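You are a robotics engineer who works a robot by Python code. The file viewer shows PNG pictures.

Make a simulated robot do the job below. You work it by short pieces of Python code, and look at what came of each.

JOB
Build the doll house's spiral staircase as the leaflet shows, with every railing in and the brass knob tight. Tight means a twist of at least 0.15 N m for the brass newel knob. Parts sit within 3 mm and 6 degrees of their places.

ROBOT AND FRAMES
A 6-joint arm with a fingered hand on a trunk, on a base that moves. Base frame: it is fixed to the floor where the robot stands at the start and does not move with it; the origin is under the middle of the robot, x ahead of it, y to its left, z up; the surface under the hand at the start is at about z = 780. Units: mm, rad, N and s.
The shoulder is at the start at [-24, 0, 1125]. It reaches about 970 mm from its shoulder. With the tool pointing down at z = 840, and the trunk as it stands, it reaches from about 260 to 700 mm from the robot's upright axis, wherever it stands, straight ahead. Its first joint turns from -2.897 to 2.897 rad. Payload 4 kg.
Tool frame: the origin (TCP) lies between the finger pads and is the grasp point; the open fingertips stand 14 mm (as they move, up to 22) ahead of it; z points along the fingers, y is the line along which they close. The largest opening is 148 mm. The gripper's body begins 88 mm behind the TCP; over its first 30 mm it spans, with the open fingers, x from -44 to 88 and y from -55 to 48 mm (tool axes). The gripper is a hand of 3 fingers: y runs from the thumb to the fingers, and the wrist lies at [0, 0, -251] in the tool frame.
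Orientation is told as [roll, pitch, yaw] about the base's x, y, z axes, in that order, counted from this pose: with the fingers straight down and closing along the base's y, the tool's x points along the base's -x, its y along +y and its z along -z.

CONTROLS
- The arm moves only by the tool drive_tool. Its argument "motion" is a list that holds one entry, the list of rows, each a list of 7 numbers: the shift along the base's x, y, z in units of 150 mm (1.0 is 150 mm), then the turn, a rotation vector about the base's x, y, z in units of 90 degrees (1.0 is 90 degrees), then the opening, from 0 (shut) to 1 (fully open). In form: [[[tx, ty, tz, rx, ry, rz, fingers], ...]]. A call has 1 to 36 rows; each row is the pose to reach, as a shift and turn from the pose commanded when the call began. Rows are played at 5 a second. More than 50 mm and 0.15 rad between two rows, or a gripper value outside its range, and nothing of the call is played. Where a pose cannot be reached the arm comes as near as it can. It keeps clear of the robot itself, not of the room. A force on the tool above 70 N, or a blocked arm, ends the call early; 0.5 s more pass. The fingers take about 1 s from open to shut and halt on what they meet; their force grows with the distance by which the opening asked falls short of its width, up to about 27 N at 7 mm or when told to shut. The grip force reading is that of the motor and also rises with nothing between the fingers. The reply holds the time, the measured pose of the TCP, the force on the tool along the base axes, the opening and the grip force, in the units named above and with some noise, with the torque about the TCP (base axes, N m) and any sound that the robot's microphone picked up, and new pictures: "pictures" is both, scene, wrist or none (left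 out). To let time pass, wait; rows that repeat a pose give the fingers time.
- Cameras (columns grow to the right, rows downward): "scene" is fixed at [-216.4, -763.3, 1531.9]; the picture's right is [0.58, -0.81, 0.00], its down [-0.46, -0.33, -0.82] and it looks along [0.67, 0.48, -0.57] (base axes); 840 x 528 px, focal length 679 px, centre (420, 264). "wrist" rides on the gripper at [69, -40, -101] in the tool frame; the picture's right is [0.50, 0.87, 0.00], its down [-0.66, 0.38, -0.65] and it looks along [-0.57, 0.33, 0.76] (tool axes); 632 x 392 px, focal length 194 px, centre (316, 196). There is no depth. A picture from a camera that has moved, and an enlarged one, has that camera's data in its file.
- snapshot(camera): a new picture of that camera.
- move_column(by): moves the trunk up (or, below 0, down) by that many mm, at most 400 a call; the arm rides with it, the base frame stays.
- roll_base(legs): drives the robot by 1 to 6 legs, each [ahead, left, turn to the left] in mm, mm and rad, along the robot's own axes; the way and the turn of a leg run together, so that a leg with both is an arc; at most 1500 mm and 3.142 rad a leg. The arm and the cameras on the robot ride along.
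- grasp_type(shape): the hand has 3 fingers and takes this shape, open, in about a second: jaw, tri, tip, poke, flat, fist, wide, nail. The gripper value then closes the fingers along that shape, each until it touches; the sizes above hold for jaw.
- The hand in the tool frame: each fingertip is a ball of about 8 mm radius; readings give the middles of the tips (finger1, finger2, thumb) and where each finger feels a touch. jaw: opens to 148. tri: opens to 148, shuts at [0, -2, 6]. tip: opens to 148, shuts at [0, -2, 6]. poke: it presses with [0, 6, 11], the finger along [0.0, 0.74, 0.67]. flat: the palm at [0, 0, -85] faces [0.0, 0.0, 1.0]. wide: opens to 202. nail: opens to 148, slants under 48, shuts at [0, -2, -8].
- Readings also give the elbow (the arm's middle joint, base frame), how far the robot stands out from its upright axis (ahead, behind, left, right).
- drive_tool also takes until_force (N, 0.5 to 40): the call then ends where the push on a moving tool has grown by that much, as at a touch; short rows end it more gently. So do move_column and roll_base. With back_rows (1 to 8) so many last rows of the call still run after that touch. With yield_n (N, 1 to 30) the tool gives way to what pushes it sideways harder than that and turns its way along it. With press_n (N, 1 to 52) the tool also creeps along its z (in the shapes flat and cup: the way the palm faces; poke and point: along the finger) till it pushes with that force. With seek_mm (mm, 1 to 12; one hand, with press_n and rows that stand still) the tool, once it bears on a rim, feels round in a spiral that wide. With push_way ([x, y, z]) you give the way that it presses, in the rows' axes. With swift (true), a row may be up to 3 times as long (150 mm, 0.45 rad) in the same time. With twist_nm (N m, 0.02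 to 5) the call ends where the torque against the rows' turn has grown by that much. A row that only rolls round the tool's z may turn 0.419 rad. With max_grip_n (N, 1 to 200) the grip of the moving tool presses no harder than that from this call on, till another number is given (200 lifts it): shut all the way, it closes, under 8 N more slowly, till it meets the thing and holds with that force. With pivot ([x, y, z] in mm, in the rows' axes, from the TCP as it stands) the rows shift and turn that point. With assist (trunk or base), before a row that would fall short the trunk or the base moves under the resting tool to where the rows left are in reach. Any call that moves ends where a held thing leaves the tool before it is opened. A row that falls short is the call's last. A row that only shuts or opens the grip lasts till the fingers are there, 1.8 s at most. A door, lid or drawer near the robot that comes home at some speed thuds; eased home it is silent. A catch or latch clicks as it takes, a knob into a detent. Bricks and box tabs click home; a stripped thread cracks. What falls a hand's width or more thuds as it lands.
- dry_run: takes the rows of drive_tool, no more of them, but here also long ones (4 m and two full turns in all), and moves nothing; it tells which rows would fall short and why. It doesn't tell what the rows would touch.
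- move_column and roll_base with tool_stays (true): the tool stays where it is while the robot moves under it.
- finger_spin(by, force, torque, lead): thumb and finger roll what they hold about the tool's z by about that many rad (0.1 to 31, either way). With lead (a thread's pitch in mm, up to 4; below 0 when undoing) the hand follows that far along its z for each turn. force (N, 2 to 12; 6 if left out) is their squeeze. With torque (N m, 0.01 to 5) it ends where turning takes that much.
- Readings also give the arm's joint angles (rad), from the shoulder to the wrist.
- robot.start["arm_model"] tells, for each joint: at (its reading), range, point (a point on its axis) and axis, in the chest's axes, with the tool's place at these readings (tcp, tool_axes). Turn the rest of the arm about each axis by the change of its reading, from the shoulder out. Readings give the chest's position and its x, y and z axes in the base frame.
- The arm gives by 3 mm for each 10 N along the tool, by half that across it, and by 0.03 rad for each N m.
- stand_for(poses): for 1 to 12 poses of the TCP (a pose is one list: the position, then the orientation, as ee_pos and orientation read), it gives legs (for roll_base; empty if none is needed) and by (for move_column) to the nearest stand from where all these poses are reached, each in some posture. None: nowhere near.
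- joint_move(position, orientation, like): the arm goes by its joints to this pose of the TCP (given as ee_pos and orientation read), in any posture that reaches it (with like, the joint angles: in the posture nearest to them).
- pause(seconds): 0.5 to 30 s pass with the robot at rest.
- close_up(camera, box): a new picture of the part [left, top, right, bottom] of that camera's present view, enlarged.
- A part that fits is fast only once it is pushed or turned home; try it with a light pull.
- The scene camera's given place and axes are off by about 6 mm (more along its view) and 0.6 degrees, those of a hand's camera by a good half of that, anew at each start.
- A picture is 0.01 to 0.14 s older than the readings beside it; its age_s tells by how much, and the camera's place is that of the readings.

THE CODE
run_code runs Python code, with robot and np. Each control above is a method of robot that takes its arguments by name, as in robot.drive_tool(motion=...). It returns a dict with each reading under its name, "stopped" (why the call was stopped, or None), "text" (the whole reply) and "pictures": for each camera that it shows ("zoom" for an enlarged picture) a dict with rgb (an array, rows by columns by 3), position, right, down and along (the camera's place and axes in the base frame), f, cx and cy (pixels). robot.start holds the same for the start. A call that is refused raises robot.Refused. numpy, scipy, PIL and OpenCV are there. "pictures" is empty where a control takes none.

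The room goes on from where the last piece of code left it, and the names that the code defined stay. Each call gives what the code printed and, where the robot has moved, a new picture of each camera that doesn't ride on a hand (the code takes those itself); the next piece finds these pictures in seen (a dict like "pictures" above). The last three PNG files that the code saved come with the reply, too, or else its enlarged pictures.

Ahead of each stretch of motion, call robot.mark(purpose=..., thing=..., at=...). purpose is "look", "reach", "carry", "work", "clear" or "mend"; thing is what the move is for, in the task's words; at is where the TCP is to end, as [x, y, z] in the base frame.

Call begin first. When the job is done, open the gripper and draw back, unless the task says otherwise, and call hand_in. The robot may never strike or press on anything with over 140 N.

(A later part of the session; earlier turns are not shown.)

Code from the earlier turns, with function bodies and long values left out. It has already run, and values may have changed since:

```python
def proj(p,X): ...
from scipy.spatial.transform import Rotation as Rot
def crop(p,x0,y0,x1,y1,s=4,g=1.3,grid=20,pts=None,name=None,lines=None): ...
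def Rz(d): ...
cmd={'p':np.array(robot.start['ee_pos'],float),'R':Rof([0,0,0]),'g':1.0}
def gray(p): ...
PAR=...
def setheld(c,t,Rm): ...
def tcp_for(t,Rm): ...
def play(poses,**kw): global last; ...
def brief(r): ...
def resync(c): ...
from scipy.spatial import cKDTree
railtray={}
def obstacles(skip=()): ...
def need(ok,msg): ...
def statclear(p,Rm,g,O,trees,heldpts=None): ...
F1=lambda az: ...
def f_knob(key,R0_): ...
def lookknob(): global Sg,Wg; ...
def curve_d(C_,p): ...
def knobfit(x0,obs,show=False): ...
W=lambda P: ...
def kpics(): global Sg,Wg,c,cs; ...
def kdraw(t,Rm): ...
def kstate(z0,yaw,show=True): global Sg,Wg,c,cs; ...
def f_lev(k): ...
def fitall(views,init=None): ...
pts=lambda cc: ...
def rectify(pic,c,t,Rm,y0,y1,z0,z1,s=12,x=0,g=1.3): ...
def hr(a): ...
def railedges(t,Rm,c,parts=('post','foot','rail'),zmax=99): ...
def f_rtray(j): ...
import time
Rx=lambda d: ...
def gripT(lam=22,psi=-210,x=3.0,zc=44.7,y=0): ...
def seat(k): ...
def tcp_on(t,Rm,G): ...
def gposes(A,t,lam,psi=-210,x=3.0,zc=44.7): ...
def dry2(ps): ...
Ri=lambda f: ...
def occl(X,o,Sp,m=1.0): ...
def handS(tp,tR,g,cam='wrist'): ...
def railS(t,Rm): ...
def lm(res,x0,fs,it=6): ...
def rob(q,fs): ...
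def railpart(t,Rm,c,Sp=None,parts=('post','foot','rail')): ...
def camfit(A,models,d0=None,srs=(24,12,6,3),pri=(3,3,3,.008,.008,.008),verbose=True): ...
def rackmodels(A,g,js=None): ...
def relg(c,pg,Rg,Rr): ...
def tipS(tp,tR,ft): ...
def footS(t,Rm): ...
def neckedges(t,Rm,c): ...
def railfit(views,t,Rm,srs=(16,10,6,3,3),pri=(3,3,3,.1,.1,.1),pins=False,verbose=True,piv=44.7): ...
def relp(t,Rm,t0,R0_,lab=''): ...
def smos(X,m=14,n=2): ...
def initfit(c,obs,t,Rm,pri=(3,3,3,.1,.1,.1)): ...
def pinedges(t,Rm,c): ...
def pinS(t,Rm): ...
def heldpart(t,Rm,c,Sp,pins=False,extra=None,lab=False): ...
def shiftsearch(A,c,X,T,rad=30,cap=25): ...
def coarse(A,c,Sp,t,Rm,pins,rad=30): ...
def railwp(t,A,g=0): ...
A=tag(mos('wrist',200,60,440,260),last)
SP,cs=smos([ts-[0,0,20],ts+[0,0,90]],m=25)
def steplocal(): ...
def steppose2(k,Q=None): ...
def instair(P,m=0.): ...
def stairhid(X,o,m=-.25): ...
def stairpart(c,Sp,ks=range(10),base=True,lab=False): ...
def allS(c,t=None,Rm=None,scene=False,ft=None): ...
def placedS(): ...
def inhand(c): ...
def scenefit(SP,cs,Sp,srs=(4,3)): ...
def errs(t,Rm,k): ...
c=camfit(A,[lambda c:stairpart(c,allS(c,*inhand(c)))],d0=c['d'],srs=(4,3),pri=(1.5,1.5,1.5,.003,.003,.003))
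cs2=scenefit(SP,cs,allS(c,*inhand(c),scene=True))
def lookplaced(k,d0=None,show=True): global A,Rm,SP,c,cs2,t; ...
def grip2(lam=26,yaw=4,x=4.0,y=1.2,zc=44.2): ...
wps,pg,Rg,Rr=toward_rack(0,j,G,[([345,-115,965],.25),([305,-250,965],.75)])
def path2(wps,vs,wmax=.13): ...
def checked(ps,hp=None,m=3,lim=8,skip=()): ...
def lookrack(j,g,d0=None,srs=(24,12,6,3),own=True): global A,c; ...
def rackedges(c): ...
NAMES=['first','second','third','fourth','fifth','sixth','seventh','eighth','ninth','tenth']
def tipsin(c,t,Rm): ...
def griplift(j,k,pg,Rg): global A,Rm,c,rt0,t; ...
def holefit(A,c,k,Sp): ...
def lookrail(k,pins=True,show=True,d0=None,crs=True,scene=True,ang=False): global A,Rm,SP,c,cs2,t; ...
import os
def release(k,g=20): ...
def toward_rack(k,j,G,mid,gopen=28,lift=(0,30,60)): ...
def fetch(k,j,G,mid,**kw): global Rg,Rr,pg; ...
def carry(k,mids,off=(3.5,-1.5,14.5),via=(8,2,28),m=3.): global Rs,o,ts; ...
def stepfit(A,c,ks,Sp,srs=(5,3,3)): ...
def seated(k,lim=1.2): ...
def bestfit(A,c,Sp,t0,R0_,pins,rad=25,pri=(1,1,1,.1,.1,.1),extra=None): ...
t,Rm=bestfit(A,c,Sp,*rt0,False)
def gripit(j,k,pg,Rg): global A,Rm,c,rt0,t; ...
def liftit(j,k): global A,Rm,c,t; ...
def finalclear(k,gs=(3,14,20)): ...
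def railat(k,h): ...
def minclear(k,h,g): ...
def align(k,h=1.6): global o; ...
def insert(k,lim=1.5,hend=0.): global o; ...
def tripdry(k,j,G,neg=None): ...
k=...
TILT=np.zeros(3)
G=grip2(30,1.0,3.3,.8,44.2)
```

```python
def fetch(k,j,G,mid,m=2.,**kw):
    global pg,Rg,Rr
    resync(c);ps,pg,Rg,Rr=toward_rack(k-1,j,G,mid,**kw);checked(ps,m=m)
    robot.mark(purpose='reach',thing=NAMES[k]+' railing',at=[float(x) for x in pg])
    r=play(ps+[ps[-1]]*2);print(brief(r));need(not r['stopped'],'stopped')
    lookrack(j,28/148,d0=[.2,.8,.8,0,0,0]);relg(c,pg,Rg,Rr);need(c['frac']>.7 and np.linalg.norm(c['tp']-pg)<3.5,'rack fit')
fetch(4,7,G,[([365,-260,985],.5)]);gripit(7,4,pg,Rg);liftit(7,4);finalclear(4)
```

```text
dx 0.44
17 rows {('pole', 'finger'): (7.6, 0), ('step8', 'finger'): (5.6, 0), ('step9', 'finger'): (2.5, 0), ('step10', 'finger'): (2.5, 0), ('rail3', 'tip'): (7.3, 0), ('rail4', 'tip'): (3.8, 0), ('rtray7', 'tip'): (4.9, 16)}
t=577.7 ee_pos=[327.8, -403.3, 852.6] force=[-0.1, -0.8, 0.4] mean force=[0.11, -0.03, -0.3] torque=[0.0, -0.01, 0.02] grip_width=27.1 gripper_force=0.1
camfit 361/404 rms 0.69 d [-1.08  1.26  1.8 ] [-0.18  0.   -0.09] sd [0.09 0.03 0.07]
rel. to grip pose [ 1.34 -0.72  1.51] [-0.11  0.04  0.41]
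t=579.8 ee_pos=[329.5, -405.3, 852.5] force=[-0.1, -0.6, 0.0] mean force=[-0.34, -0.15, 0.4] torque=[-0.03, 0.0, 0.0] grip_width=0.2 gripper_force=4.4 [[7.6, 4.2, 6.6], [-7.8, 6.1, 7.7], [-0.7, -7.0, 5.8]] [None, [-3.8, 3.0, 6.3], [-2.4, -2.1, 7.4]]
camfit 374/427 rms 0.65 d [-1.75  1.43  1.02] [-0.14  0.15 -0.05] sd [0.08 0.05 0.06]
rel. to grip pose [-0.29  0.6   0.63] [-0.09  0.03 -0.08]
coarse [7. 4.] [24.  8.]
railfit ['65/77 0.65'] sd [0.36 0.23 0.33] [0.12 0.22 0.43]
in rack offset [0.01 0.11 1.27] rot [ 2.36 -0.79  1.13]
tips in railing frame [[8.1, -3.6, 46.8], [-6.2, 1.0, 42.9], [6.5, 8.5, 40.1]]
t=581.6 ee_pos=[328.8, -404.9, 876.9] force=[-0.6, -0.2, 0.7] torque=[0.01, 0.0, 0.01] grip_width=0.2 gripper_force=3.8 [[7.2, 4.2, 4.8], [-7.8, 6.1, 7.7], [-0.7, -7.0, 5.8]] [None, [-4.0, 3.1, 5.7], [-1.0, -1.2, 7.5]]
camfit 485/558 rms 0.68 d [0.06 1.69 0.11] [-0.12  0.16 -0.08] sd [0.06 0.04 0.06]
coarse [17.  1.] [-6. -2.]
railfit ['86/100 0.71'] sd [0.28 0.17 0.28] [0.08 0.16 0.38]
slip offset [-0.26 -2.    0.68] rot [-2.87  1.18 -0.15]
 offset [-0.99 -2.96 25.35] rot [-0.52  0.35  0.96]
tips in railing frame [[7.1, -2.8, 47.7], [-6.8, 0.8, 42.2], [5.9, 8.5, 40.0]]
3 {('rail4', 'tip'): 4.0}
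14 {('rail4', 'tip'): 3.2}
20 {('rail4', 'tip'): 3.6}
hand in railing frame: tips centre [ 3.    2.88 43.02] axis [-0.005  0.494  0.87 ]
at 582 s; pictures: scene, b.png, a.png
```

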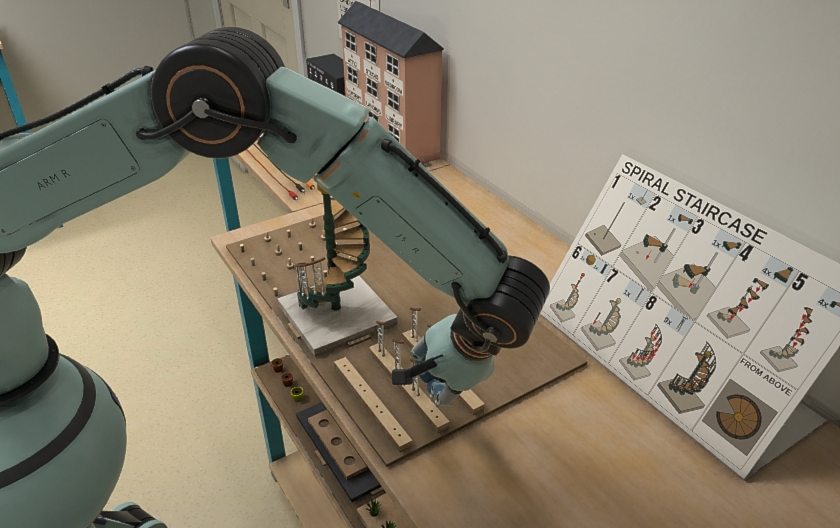

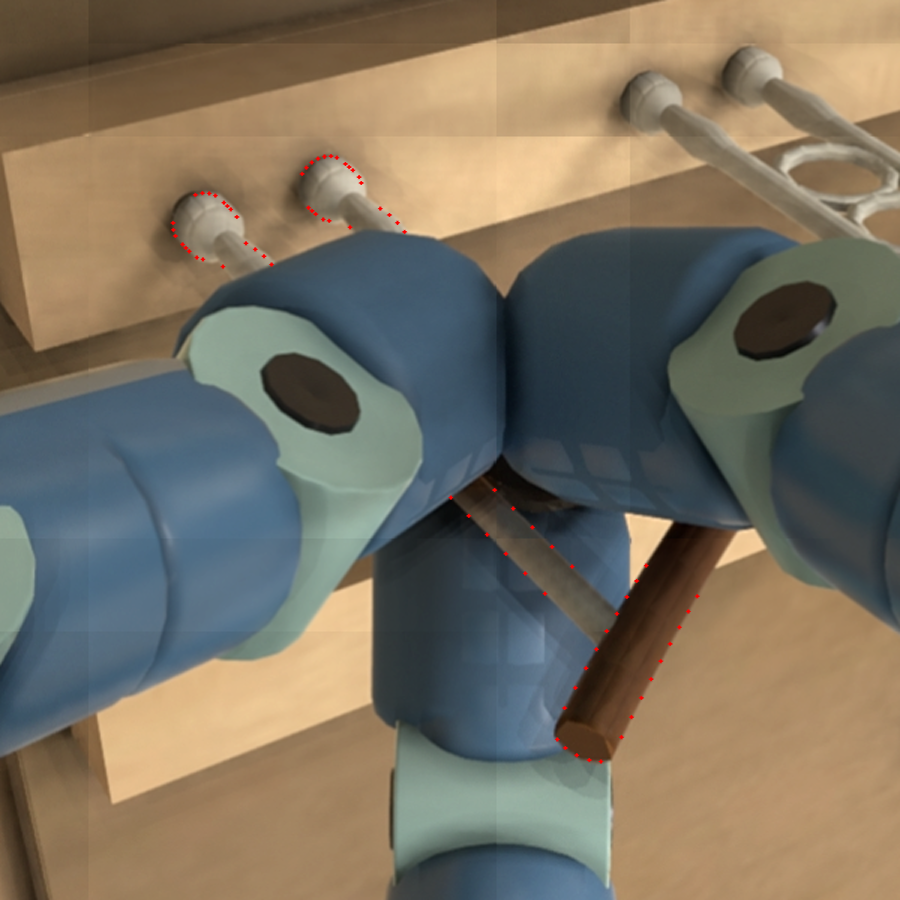

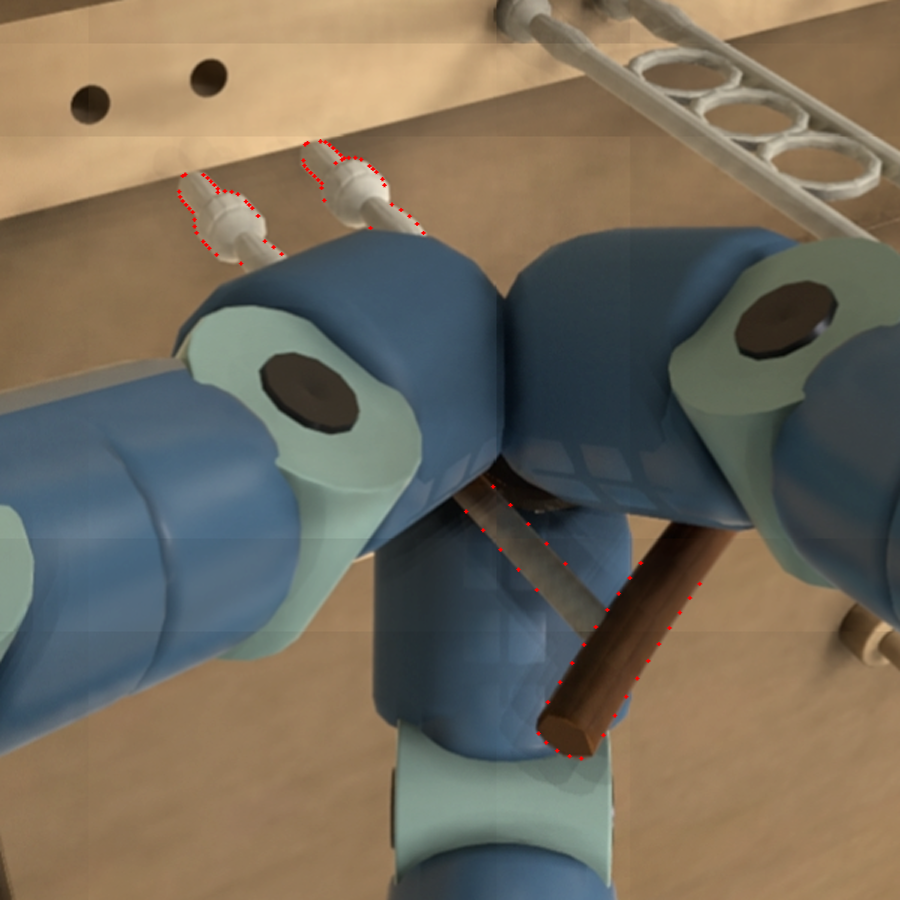

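```python
k=4
carry(k,[([335,-372,906],.15),([360,-265,945],.65)],off=(3,-1.5,14.5),via=(12,0,26));os.replace('a.png','c.png');align(k);os.replace('a.png','b.png');insert(k)
```

```text
15 rows {('step6', 'held'): (5.0, 14), ('rail4', 'held'): (6.3, 14), ('step5', 'held'): (6.7, 14), ('rail4', 'tip'): (8.1, 14)}
t=585.0 ee_pos=[390.7, -185.4, 963.1] force=[-0.6, 0.4, -0.2] mean force=[0.39, -0.1, -0.08] torque=[-0.01, 0.02, 0.01] grip_width=0.2 gripper_force=4.4 [[5.9, 4.0, 4.1], [-7.8, 6.1, 7.7], [-0.7, -7.0, 5.8]] [None, [-4.5, 2.6, 6.4], [-1.3, -2.1, 6.0]] [0.487, 0.637, 0.0, 1.508, 0.159, 1.389, -2.494]
camfit 206/264 rms 0.67 d [ 0.11  1.01 -1.13] [-0.3  -0.36 -0.48] sd [0.07 0.09 0.07]
stepfit 215 265 d [ 0.46  0.92 -1.32] angles {5: np.float64(233.15), 6: np.float64(263.34)} change [0.36 0.33]
coarse [-1. -4.] [1. 5.]
railfit ['100/109 0.71'] sd [0.3  0.18 0.29] [0.08 0.17 0.34]
wrist only: pin tips vs holes a,b [ 3.5  -0.86  6.55] [ 3.46 -0.86  6.73] rot [ 0.79 -0.96  0.16]
holes vs model [-0.21  0.01  0.18] 58
scene shift [-0.31  0.6 ] 386 437
railfit ['98/111 0.74', '116/127 0.84'] sd [0.09 0.04 0.07] [0.05 0.08 0.32]
both: pin tips vs holes a,b [ 3.35 -1.01  6.42] [ 3.34 -1.01  6.59] rot [ 0.74 -1.01  0.02]
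slip offset [0.66 0.09 0.07] rot [ 0.15 -1.26  0.31]
4 {('step6', 'held'): (4.6, 0), ('step5', 'held'): (4.3, 3)}
t=586.1 ee_pos=[394.3, -184.0, 957.9] force=[-0.4, -0.8, 0.0] torque=[0.01, 0.0, -0.01] grip_width=0.2 gripper_force=4.0
camfit 196/257 rms 0.67 d [ 0.03 -0.12 -1.65] [-0.1  -0.21 -0.06] sd [0.07 0.08 0.08]
coarse [0. 0.] [0. 0.]
railfit ['97/108 0.73'] sd [0.3  0.18 0.29] [0.08 0.17 0.34]
wrist only: pin tips vs holes a,b [0.29 0.38 1.23] [0.22 0.38 1.2 ] rot [-0.14 -0.06  0.3 ]
holes vs model [-0.28 -0.05  0.17] 35
scene shift [-0.15  0.69] 367 417
railfit ['91/106 0.68', '92/114 0.79'] sd [0.09 0.04 0.08] [0.05 0.08 0.31]
both: pin tips vs holes a,b [0.09 0.21 0.95] [0.04 0.21 0.92] rot [-0.12 -0.22  0.21]
slip offset [-0.13 -0.13 -0.18] rot [ 0.   -0.09  0.12]
{}
t=588.3 ee_pos=[393.6, -185.3, 948.8] force=[-0.1, 0.0, 0.1] torque=[0.02, -0.03, -0.02] grip_width=0.2 gripper_force=4.1 [[5.9, 4.0, 4.1], [-7.8, 6.1, 7.7], [-0.7, -7.0, 5.8]] [None, [-4.3, 3.0, 8.1], [-0.3, -2.0, 5.6]]
camfit 152/203 rms 0.75 d [ 0.23  0.87 -0.16] [-0.42 -0.16 -0.14] sd [0.07 0.1  0.09]
coarse [1. 5.] [ 0. -2.]
railfit ['70/79 0.48'] sd [0.3  0.18 0.3 ] [0.08 0.18 0.35]
wrist only: pin tips vs holes a,b [ 0.17  0.3  -6.31] [ 0.15  0.3  -6.33] rot [-0.1   0.72  0.1 ]
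scene shift [-0.24  1.15] 319 363
railfit ['73/80 0.70', '73/85 0.77'] sd [0.09 0.05 0.08] [0.05 0.09 0.36]
both: pin tips vs holes a,b [-0.01  0.1  -6.52] [-0.06  0.1  -6.55] rot [-0.13  0.68  0.23]
slip offset [-0.75 -0.06  0.19] rot [-0.16  1.17  0.11]
vs seat offset [0.07 0.12 1.87] rot [-0.13  0.68  0.23]
at 588 s; pictures: scene, c.png, b.png, a.png
```

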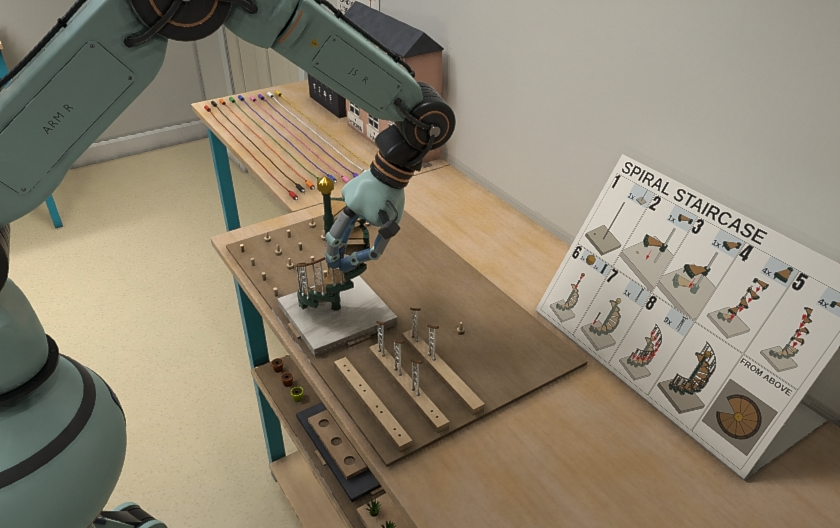

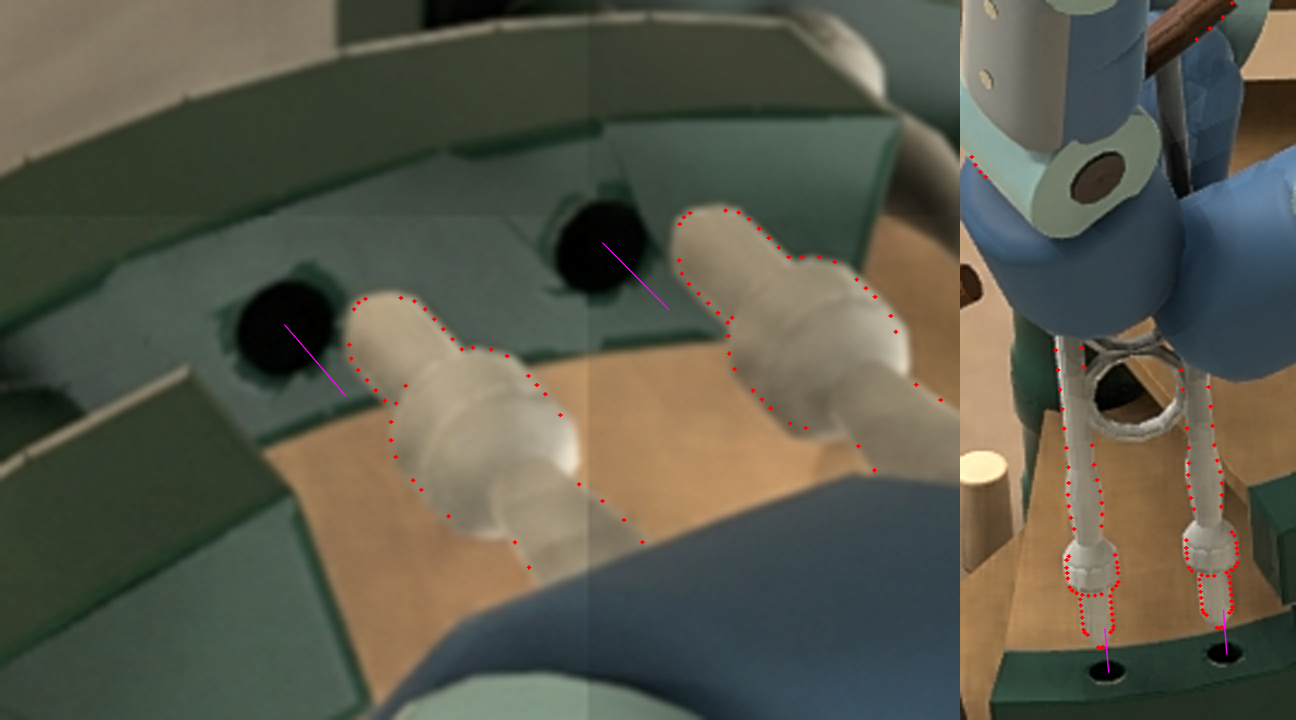

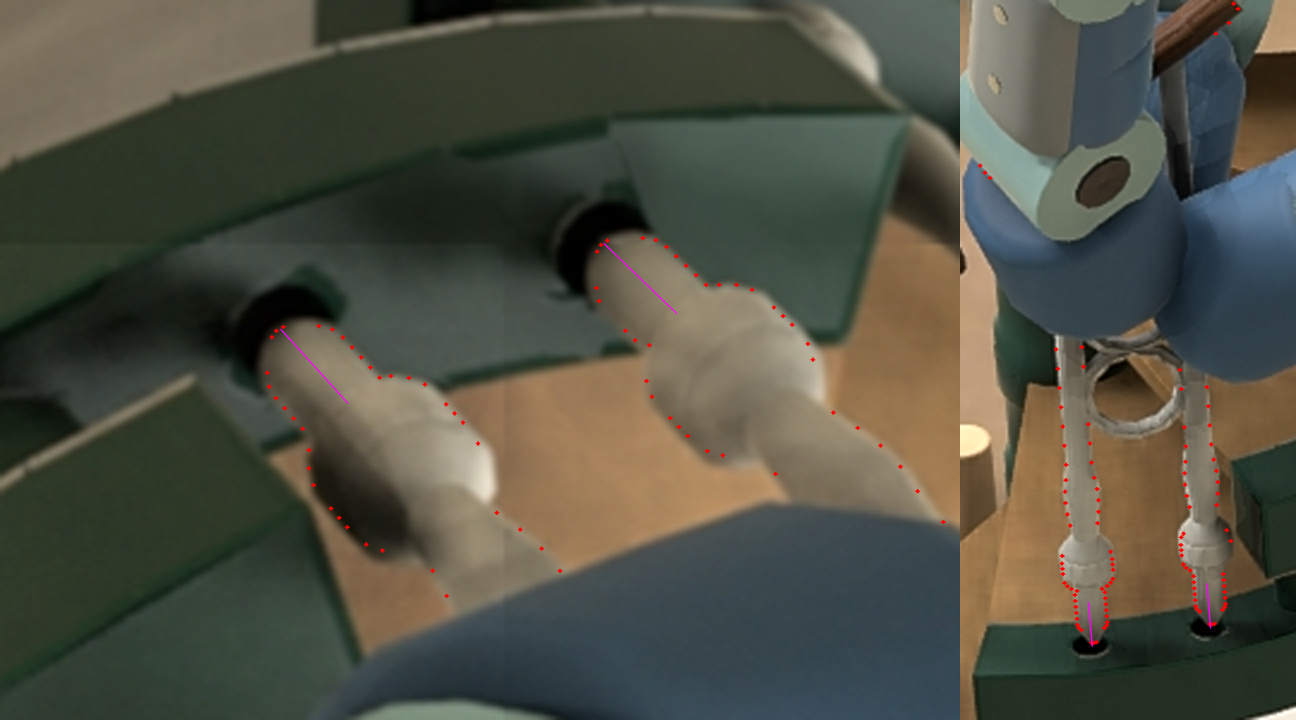

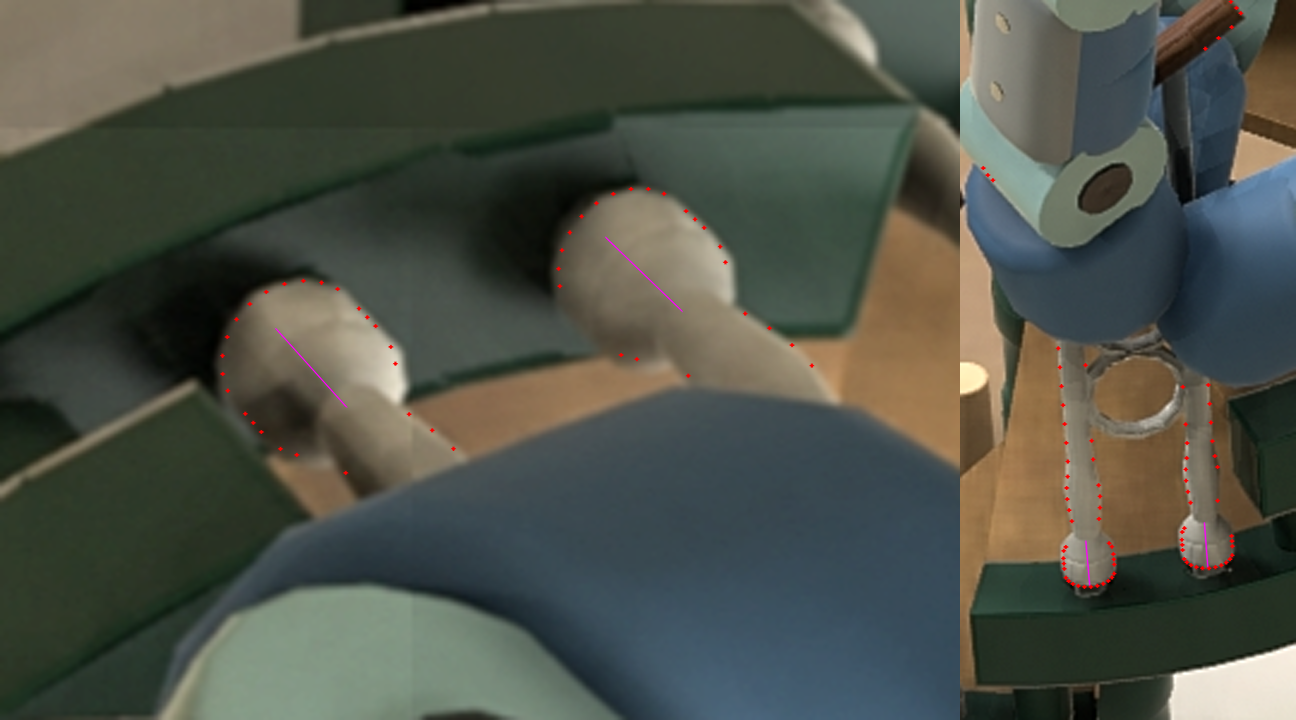

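```python
release(4);seated(4);os.replace('a.png','c.png')
fetch(5,6,G,[([385,-265,1000],.5)]);gripit(6,5,pg,Rg);liftit(6,5);finalclear(5)
```

```text
{('rail4', 'tip'): 5.6}
t=590.2 ee_pos=[393.5, -185.4, 948.8] force=[0.9, -0.7, 0.6] mean force=[-0.2, 0.1, 0.28] torque=[-0.04, 0.03, -0.02] grip_width=19.2 gripper_force=0.0 [[15.2, 9.3, 5.4], [-15.7, 9.2, 6.1], [-1.0, -17.9, 5.3]] None
camfit 188/249 rms 0.71 d [ 0.17  1.06 -0.77] [-0.07 -0.21 -0.13] sd [0.07 0.08 0.09]
scene shift [-0.17  0.82] 285 340
coarse [5. 4.] [ 1. -6.]
railfit ['93/103 0.76', '92/127 0.79'] sd [0.07 0.04 0.07] [0.06 0.1  0.31]
vs seat offset [-0.43 -0.45 -0.35] rot [-0.11  0.62 -2.18]
tips in railing frame [[13.2, -9.1, 53.6], [-14.0, 3.2, 45.4], [11.8, 18.4, 37.9]]
dx 0.16
19 rows {('rail4', 'tip'): (7.5, 0), ('rail5', 'tip'): (3.1, 0), ('rtray6', 'tip'): (4.9, 18)}
t=594.5 ee_pos=[346.2, -358.6, 852.5] force=[0.4, -0.3, 0.0] mean force=[0.52, 0.16, -0.24] torque=[0.03, 0.0, 0.0] grip_width=27.2 gripper_force=0.0
camfit 397/460 rms 0.64 d [-1.43  2.03  1.26] [-0.09 -0.01 -0.06] sd [0.06 0.02 0.04]
rel. to grip pose [1.38 0.11 0.86] [-0.1  -0.02  0.02]
t=596.5 ee_pos=[347.3, -358.0, 852.0] force=[0.2, -0.2, 0.6] mean force=[0.27, 0.17, -0.12] torque=[0.0, -0.01, 0.03] grip_width=10.4 gripper_force=4.0 [[8.8, 4.8, 4.2], [-7.7, 5.0, 4.7], [-0.5, -10.1, 4.6]] [[2.9, 8.9, 4.7], [-3.5, 2.4, 4.6], [-3.5, -4.9, 5.9]]
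camfit 327/382 rms 0.63 d [-0.65  0.79  0.83] [-0.11  0.   -0.13] sd [0.04 0.05 0.09]
rel. to grip pose [-0.6   0.   -0.07] [-0.07 -0.02 -0.05]
coarse [8. 5.] [8. 1.]
railfit ['66/77 0.62'] sd [0.35 0.23 0.36] [0.09 0.21 0.37]
in rack offset [-0.19 -0.45  1.22] rot [-0.23  0.76 -1.24]
tips in railing frame [[7.7, -5.2, 48.9], [-6.9, 1.0, 44.2], [6.6, 9.8, 39.8]]
t=598.5 ee_pos=[345.3, -357.0, 875.3] force=[-0.1, -0.2, 0.4] torque=[0.0, 0.01, 0.0] grip_width=10.7 gripper_force=3.5 [[8.8, 4.8, 4.2], [-7.7, 5.0, 4.7], [-0.5, -10.1, 4.6]] [[3.1, 9.1, 3.4], [-3.2, 1.8, 4.6], [-3.7, -4.9, 6.0]]
camfit 375/411 rms 0.62 d [-0.02  0.35  2.19] [-0.13  0.01 -0.14] sd [0.06 0.06 0.07]
coarse [-1.  0.] [-3. -1.]
railfit ['92/104 0.65'] sd [0.25 0.17 0.27] [0.08 0.14 0.29]
slip offset [0.32 0.43 0.33] rot [-0.19  0.15 -1.96]
 offset [ 1.61 -0.01 26.21] rot [-0.41  0.91 -3.21]
tips in railing frame [[7.4, -5.5, 48.5], [-7.3, 0.2, 43.8], [5.9, 9.4, 39.5]]
3 {('rail5', 'tip'): 2.4, ('sleeve', 'finger'): 4.7}
14 {('step10', 'finger'): 4.3, ('rail5', 'tip'): 2.2, ('sleeve', 'finger'): 3.0}
20 {('step10', 'finger'): 2.7, ('rail5', 'tip'): 3.0, ('sleeve', 'finger'): 1.8}
hand in railing frame: tips centre [ 1.84  0.62 42.63] axis [-0.05   0.493  0.869]
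at 599 s; pictures: scene, c.png, b.png, a.png
```

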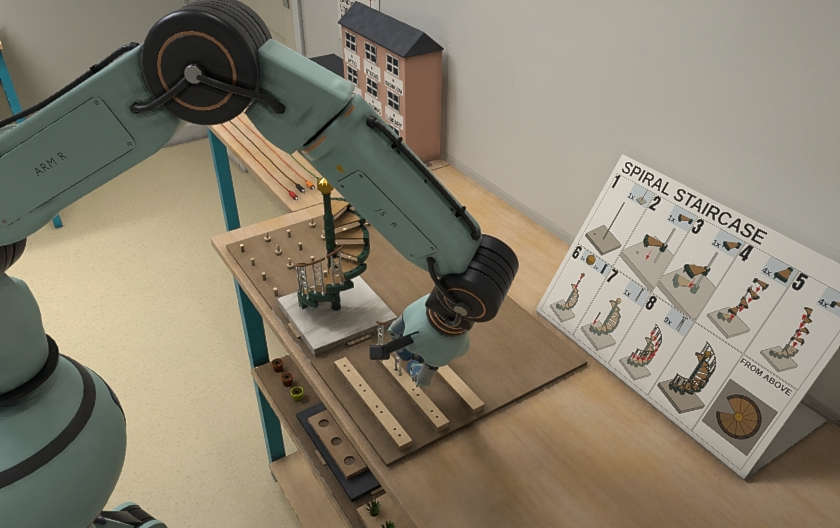

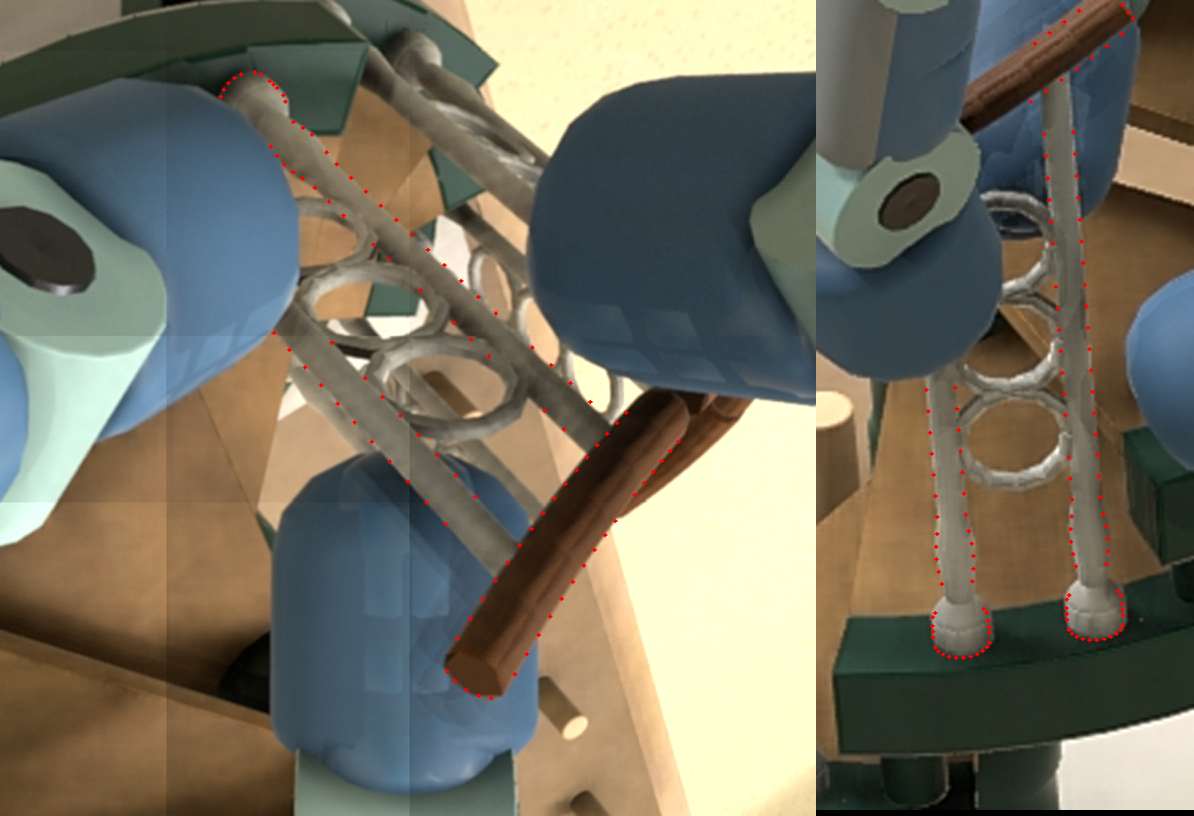

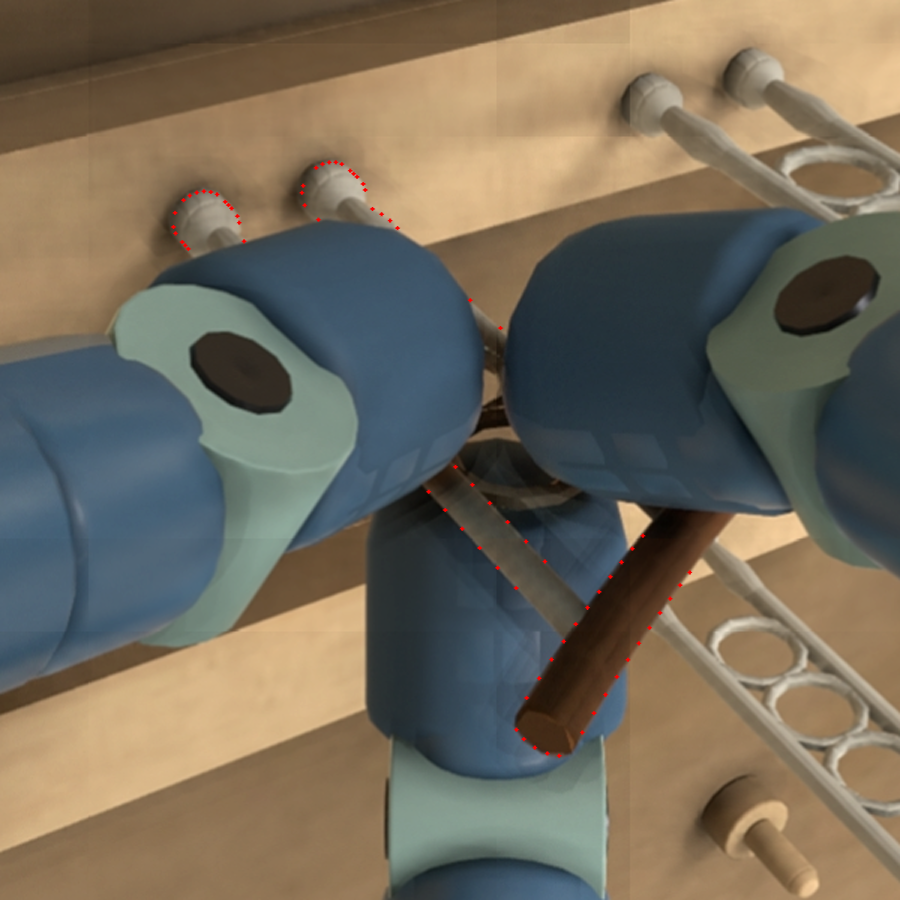

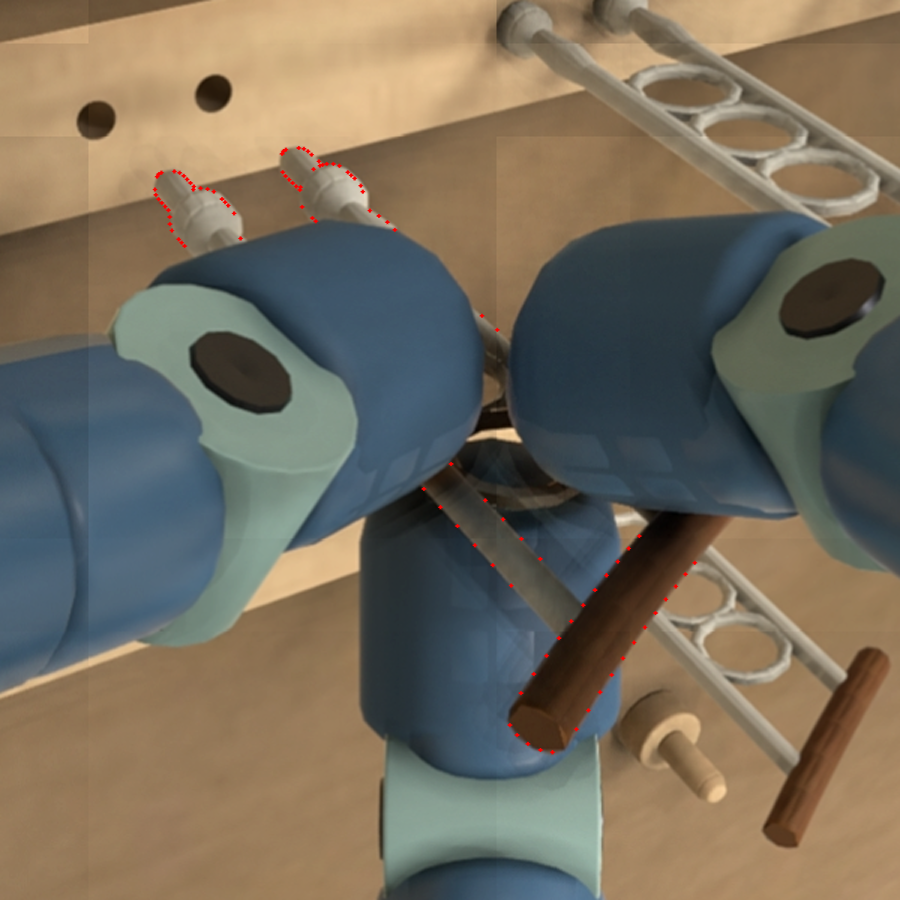

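```python
def autotilt(k,base=(-2,2,-1.5),want=2.):
    global TILT
    resync(c);setheld(c,t,Rm);O=obstacles();tr={n:cKDTree(v[0]) for n,v in O.items()}
    for s in(0,.35,.7,1,1.25):
        TILT=s*np.array(base,float);m=min(min(statclear(*tcp_for(*railat(k,h)),g/148,O,tr).values()) for h,g in((10,6),(5,6),(1,6),(1,18)))
        if m>=want: break
    print('TILT',TILT,'clear',round(m,1));need(m>1,'tight')
k=5
carry(k,[([356,-335,908],.15),([395,-265,962],.7)],off=(3.5,-1,14.5),via=(12,2,26));os.replace('a.png','c.png');autotilt(k);align(k);os.replace('a.png','b.png');insert(k)
```

```text
20 rows {('knob', 'finger'): (5.8, 17), ('step7', 'held'): (3.7, 19), ('rail5', 'tip'): (5.7, 19), ('rail5', 'held'): (7.1, 19), ('sleeve', 'finger'): (6.1, 19), ('step6', 'held'): (6.6, 19)}
t=603.0 ee_pos=[422.2, -195.0, 977.3] force=[0.2, 0.1, 0.2] mean force=[-0.24, -0.02, -0.36] torque=[-0.02, 0.04, 0.02] grip_width=10.8 gripper_force=4.0 [[8.8, 4.8, 4.2], [-8.2, 4.3, 4.2], [-0.5, -10.1, 4.6]] [[4.4, 9.7, 4.4], [-2.4, 1.3, 4.6], [-3.2, -5.6, 5.0]] [0.353, 0.688, 0.0, 1.349, -0.098, 1.482, -2.848]
camfit 182/227 rms 0.72 d [ 0.32  0.36 -0.29] [-0.3   0.32 -0.04] sd [0.09 0.09 0.09]
stepfit 179 223 d [ 0.45  0.24 -0.24] angles {6: np.float64(263.43), 7: np.float64(293.0)} change [0.08 0.23]
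coarse [-12.   3.] [-14.  11.]
railfit ['47/69 0.70'] sd [0.33 0.23 0.35] [0.12 0.2  0.42]
wrist only: pin tips vs holes a,b [2.51 2.8  4.14] [2.72 2.79 4.18] rot [ 0.2  -0.41 -0.92]
holes vs model [-0.3  -0.11  0.15] 31
scene shift [0.17 0.92] 284 351
railfit ['44/68 0.75', '34/47 0.78'] sd [0.09 0.06 0.08] [0.07 0.1  0.37]
both: pin tips vs holes a,b [2.31 2.76 3.69] [2.65 2.76 3.78] rot [ 0.38 -0.68 -1.54]
slip offset [-0.85  1.88 -0.56] rot [ 0.68 -0.55 -1.23]
TILT [-0.7    0.7   -0.525] clear 3.8
3 {('step7', 'held'): (4.3, 0), ('step6', 'held'): (4.3, 2)}
t=604.1 ee_pos=[420.8, -194.5, 975.1] force=[0.5, -0.2, -0.2] torque=[0.05, 0.01, 0.03] grip_width=10.8 gripper_force=4.1
camfit 173/233 rms 0.68 d [0.2  0.36 0.11] [-0.36  0.22 -0.  ] sd [0.1  0.09 0.09]
coarse [-13.  -3.] [-1.  1.]
railfit ['44/64 0.72'] sd [0.33 0.27 0.36] [0.13 0.18 0.43]
wrist only: pin tips vs holes a,b [1.61 2.18 2.35] [2.   2.17 2.51] rot [ 0.73  0.29 -1.73]
holes vs model [-0.31 -0.15  0.12] 28
scene shift [0.13 1.04] 270 334
railfit ['43/62 0.72', '37/50 0.73'] sd [0.07 0.05 0.07] [0.06 0.09 0.38]
both: pin tips vs holes a,b [1.25 1.85 1.64] [1.39 1.84 1.87] rot [ 1.02  0.25 -0.6 ]
slip offset [ 0.33  1.76 -0.23] rot [ 1.78 -0.29 -0.39]
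Traceback (most recent call last):
  File "code224", line 9, in <module>
    carry(k,[([356,-335,908],.15),([395,-265,962],.7)],off=(3.5,-1,14.5),via=(12,2,26));os.replace('a.png','c.png');autotilt(k);align(k);os.replace('a.png','b.png');insert(k)
                                                                                                                                                                     ~~~~~~^^^
  File "code217", line 9, in insert
    e=max(np.hypot(*q[:2]) for q in o);need(e<lim and all(.3<q[2]<3 for q in o),'not aligned')
                                       ~~~~^^^^^^^^^^^^^^^^^^^^^^^^^^^^^^^^^^^^^^^^^^^^^^^^^^^
  File "code37", line 4, in need
    if not ok: raise Halt(msg)
               ^^^^^^^^^^^^^^^
Halt: not aligned
at 604 s; pictures: scene, c.png, b.png
```

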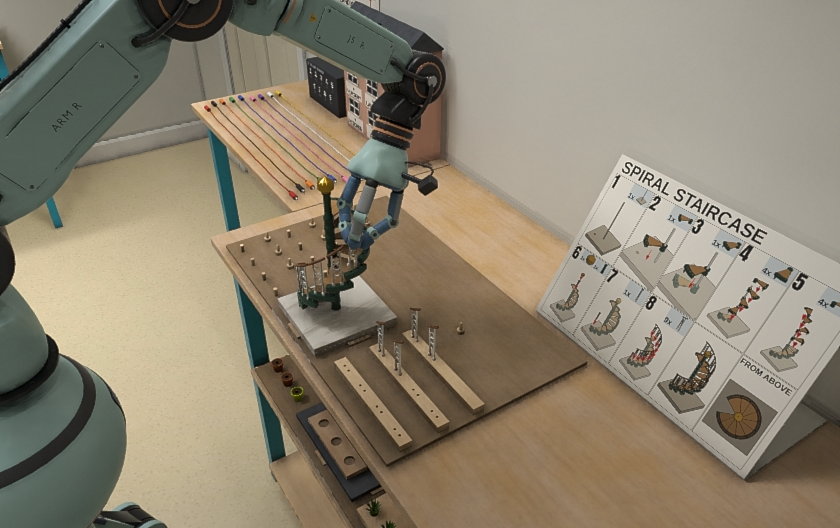

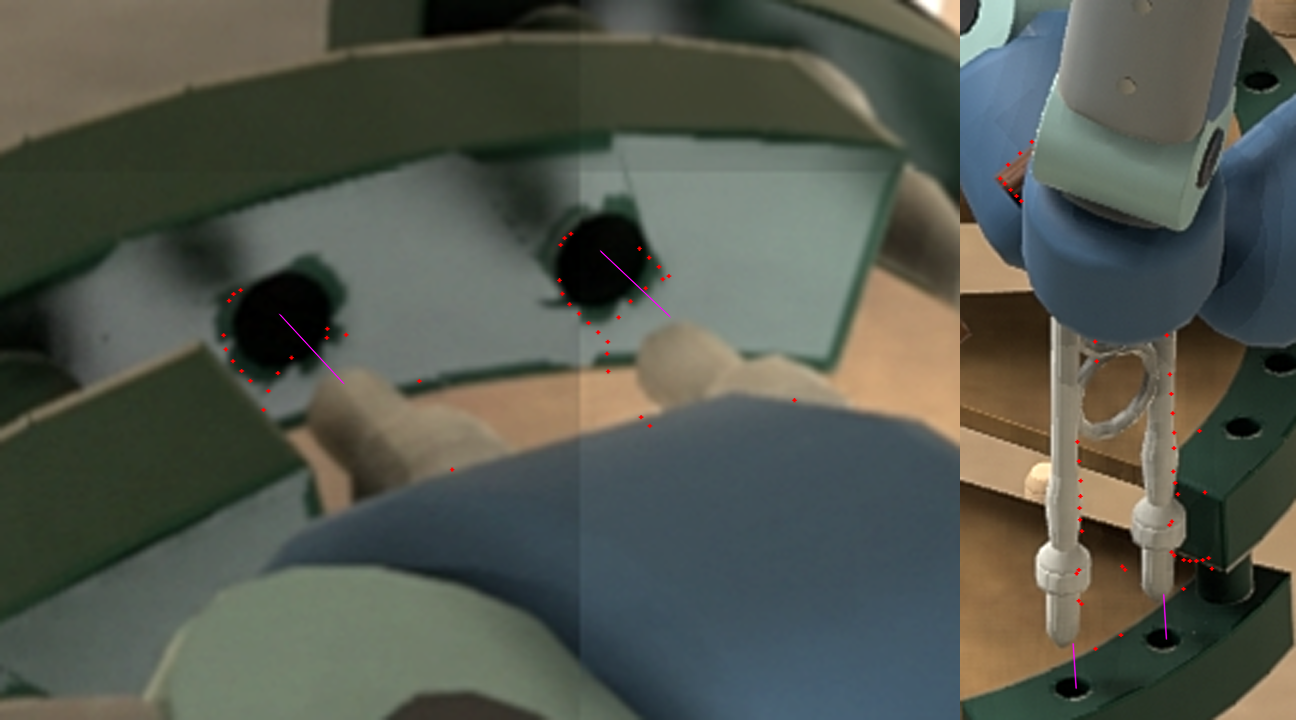

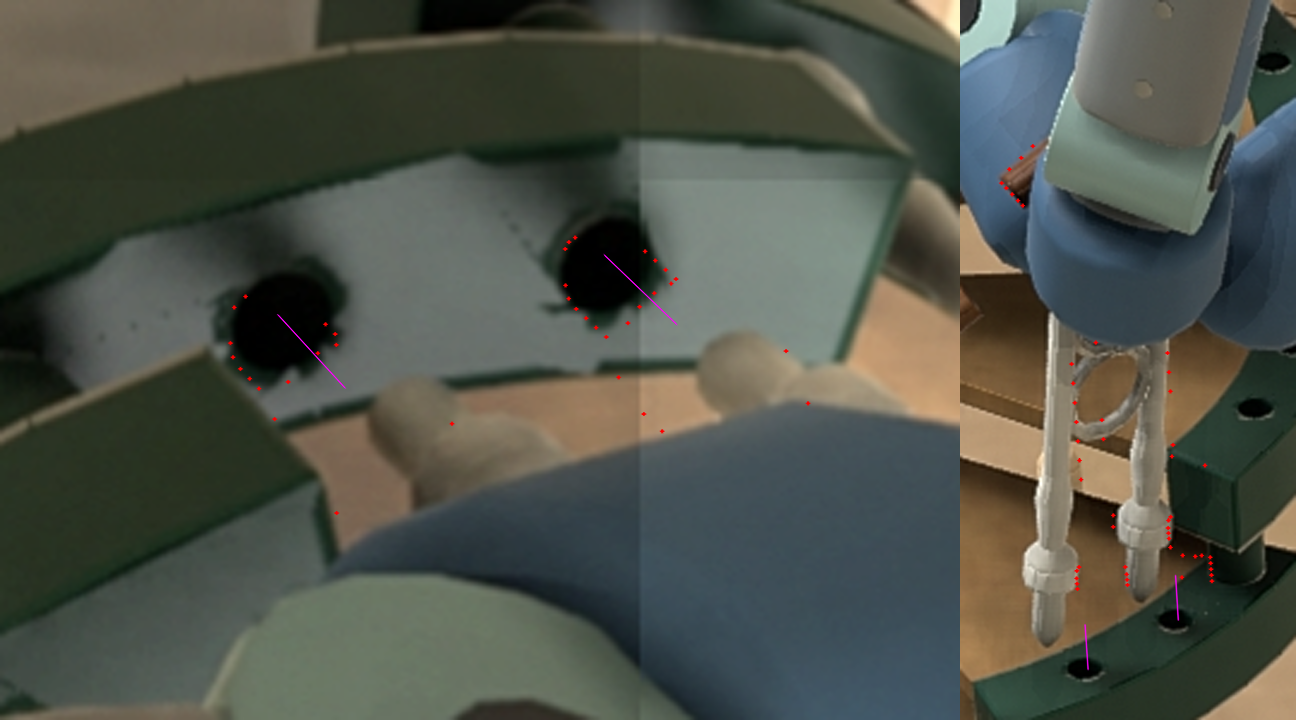

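```python
def edgescore(A,c,X,Nw,T,pol=0,cap=10):
    Gm=gray(A)
    if 'gx' not in A: A['gy'],A['gx']=np.gradient(Gm,axis=(0,1))
    U=proj(c,X);Tt=proj(c,X+.01*T)-U;N=np.c_[Tt[:,1],-Tt[:,0]];N/=np.linalg.norm(N,axis=1)[:,None];N*=np.sign((N*(proj(c,X+.01*Nw)-U)).sum(1))[:,None]
    H,W=Gm.shape[:2];u=np.clip(np.round(U).astype(int),0,[W-1,H-1]);gx=A['gx'][u[:,1],u[:,0]];gy=A['gy'][u[:,1],u[:,0]]
    gn=gx*N[:,:1]+gy*N[:,1:];gt=gx*N[:,1:]-gy*N[:,:1]
    s=np.linalg.norm(gn,axis=1)*((gn[:,2]<0) if pol else 1)-np.linalg.norm(gt,axis=1);return np.clip(s,0,cap).sum()/cap
def holeS(k): ts,Rs=seat(k);return np.array([np.r_[ts+Rs@[0,s*6.43,0],2.4] for s in(-1,1)])
def widesearch(views,t0,R0_,pins,rng=8):
    pv=np.array([0,0,43.5]);D=[]
    for A_,c_,Sp,pol in views:
        X,N,T,L=heldpart(t0,R0_,c_,Sp,pins,lab=True);k=L!='rail';D.append((A_,c_,(X[k]-t0)@R0_,N[k]@R0_,T[k]@R0_,pol))
    best=[]
    for dz in(-1,0,1):
      for ax in np.arange(-rng,rng+.1,.33):
        for ay in np.arange(-rng,rng+.1,.33):
            R_=R0_@Rot.from_rotvec(np.radians([ax,ay,0])).as_matrix();tt=t0+R0_@(pv+[0,0,dz])-R_@pv
            best.append((sum(edgescore(A_,c_,X@R_.T+tt,N@R_.T,T@R_.T,pol) for A_,c_,X,N,T,pol in D if len(X)),ax,ay,dz,tt,R_))
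    best.sort(key=lambda b:-b[0]);print('search',[np.round(b[:4],1).tolist() for b in best[:3]]);return best[0][4:]
ts,Rs=seat(k);PS=placedS();Sp=allS(c);SS=np.vstack([allS(c,scene=True),PS])
ex=lambda X,o:stairhid(X+[0,0,.8],o)|(occl(X,o,PS,.3) if len(PS) else False)
tq,Rq=inhand(c);t0_=time.time()
t,Rm=widesearch([(A,c,Sp,0),(SP,cs2,SS,1)],tq,Rq,True);print(time.time()-t0_)
t,Rm=railfit([(A,c,Sp,ex),(SP,cs2,SS,ex)],t,Rm,srs=(8,6,4,3,3),pins=True,pri=(1,1,1,.1,.1,.1));o=errs(t,Rm,k);relp(t,Rm,tq,Rq,'slip');tipsin(c,t,Rm)
u=proj(c,ts).astype(int);crop(A,u[0]-110,u[1]-70,u[0]+400,u[1]+440,s=2.2,g=1.6,grid=0,pts=proj(c,railfit.pts[0]),name='a.png')
us=proj(cs2,t+Rm@[0,0,30]).astype(int);crop(SP,us[0]-80,us[1]-140,us[0]+80,us[1]+160,s=3.5,g=1.5,grid=0,pts=proj(cs2,railfit.pts[1]),name='b.png');
```

```text
search [[91.8, -3.4, 4.2, 1.0], [86.3, -3.0, 4.5, 1.0], [80.3, -3.4, 3.9, 1.0]]
4.986631870269775
railfit ['44/63 0.70', '90/115 0.87'] sd [0.07 0.05 0.08] [0.07 0.08 0.31]
pin tips vs holes a,b [-2.7  -2.96  3.74] [-2.37 -2.99  2.91] rot [-3.68  3.99 -1.6 ]
slip offset [-2.97 -2.41  1.21] rot [-2.93  3.44 -1.39]
tips in railing frame [[9.5, -6.1, 49.0], [-5.5, 0.1, 43.8], [7.7, 9.2, 40.5]]
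at 604 s; pictures: a.png, b.png
```

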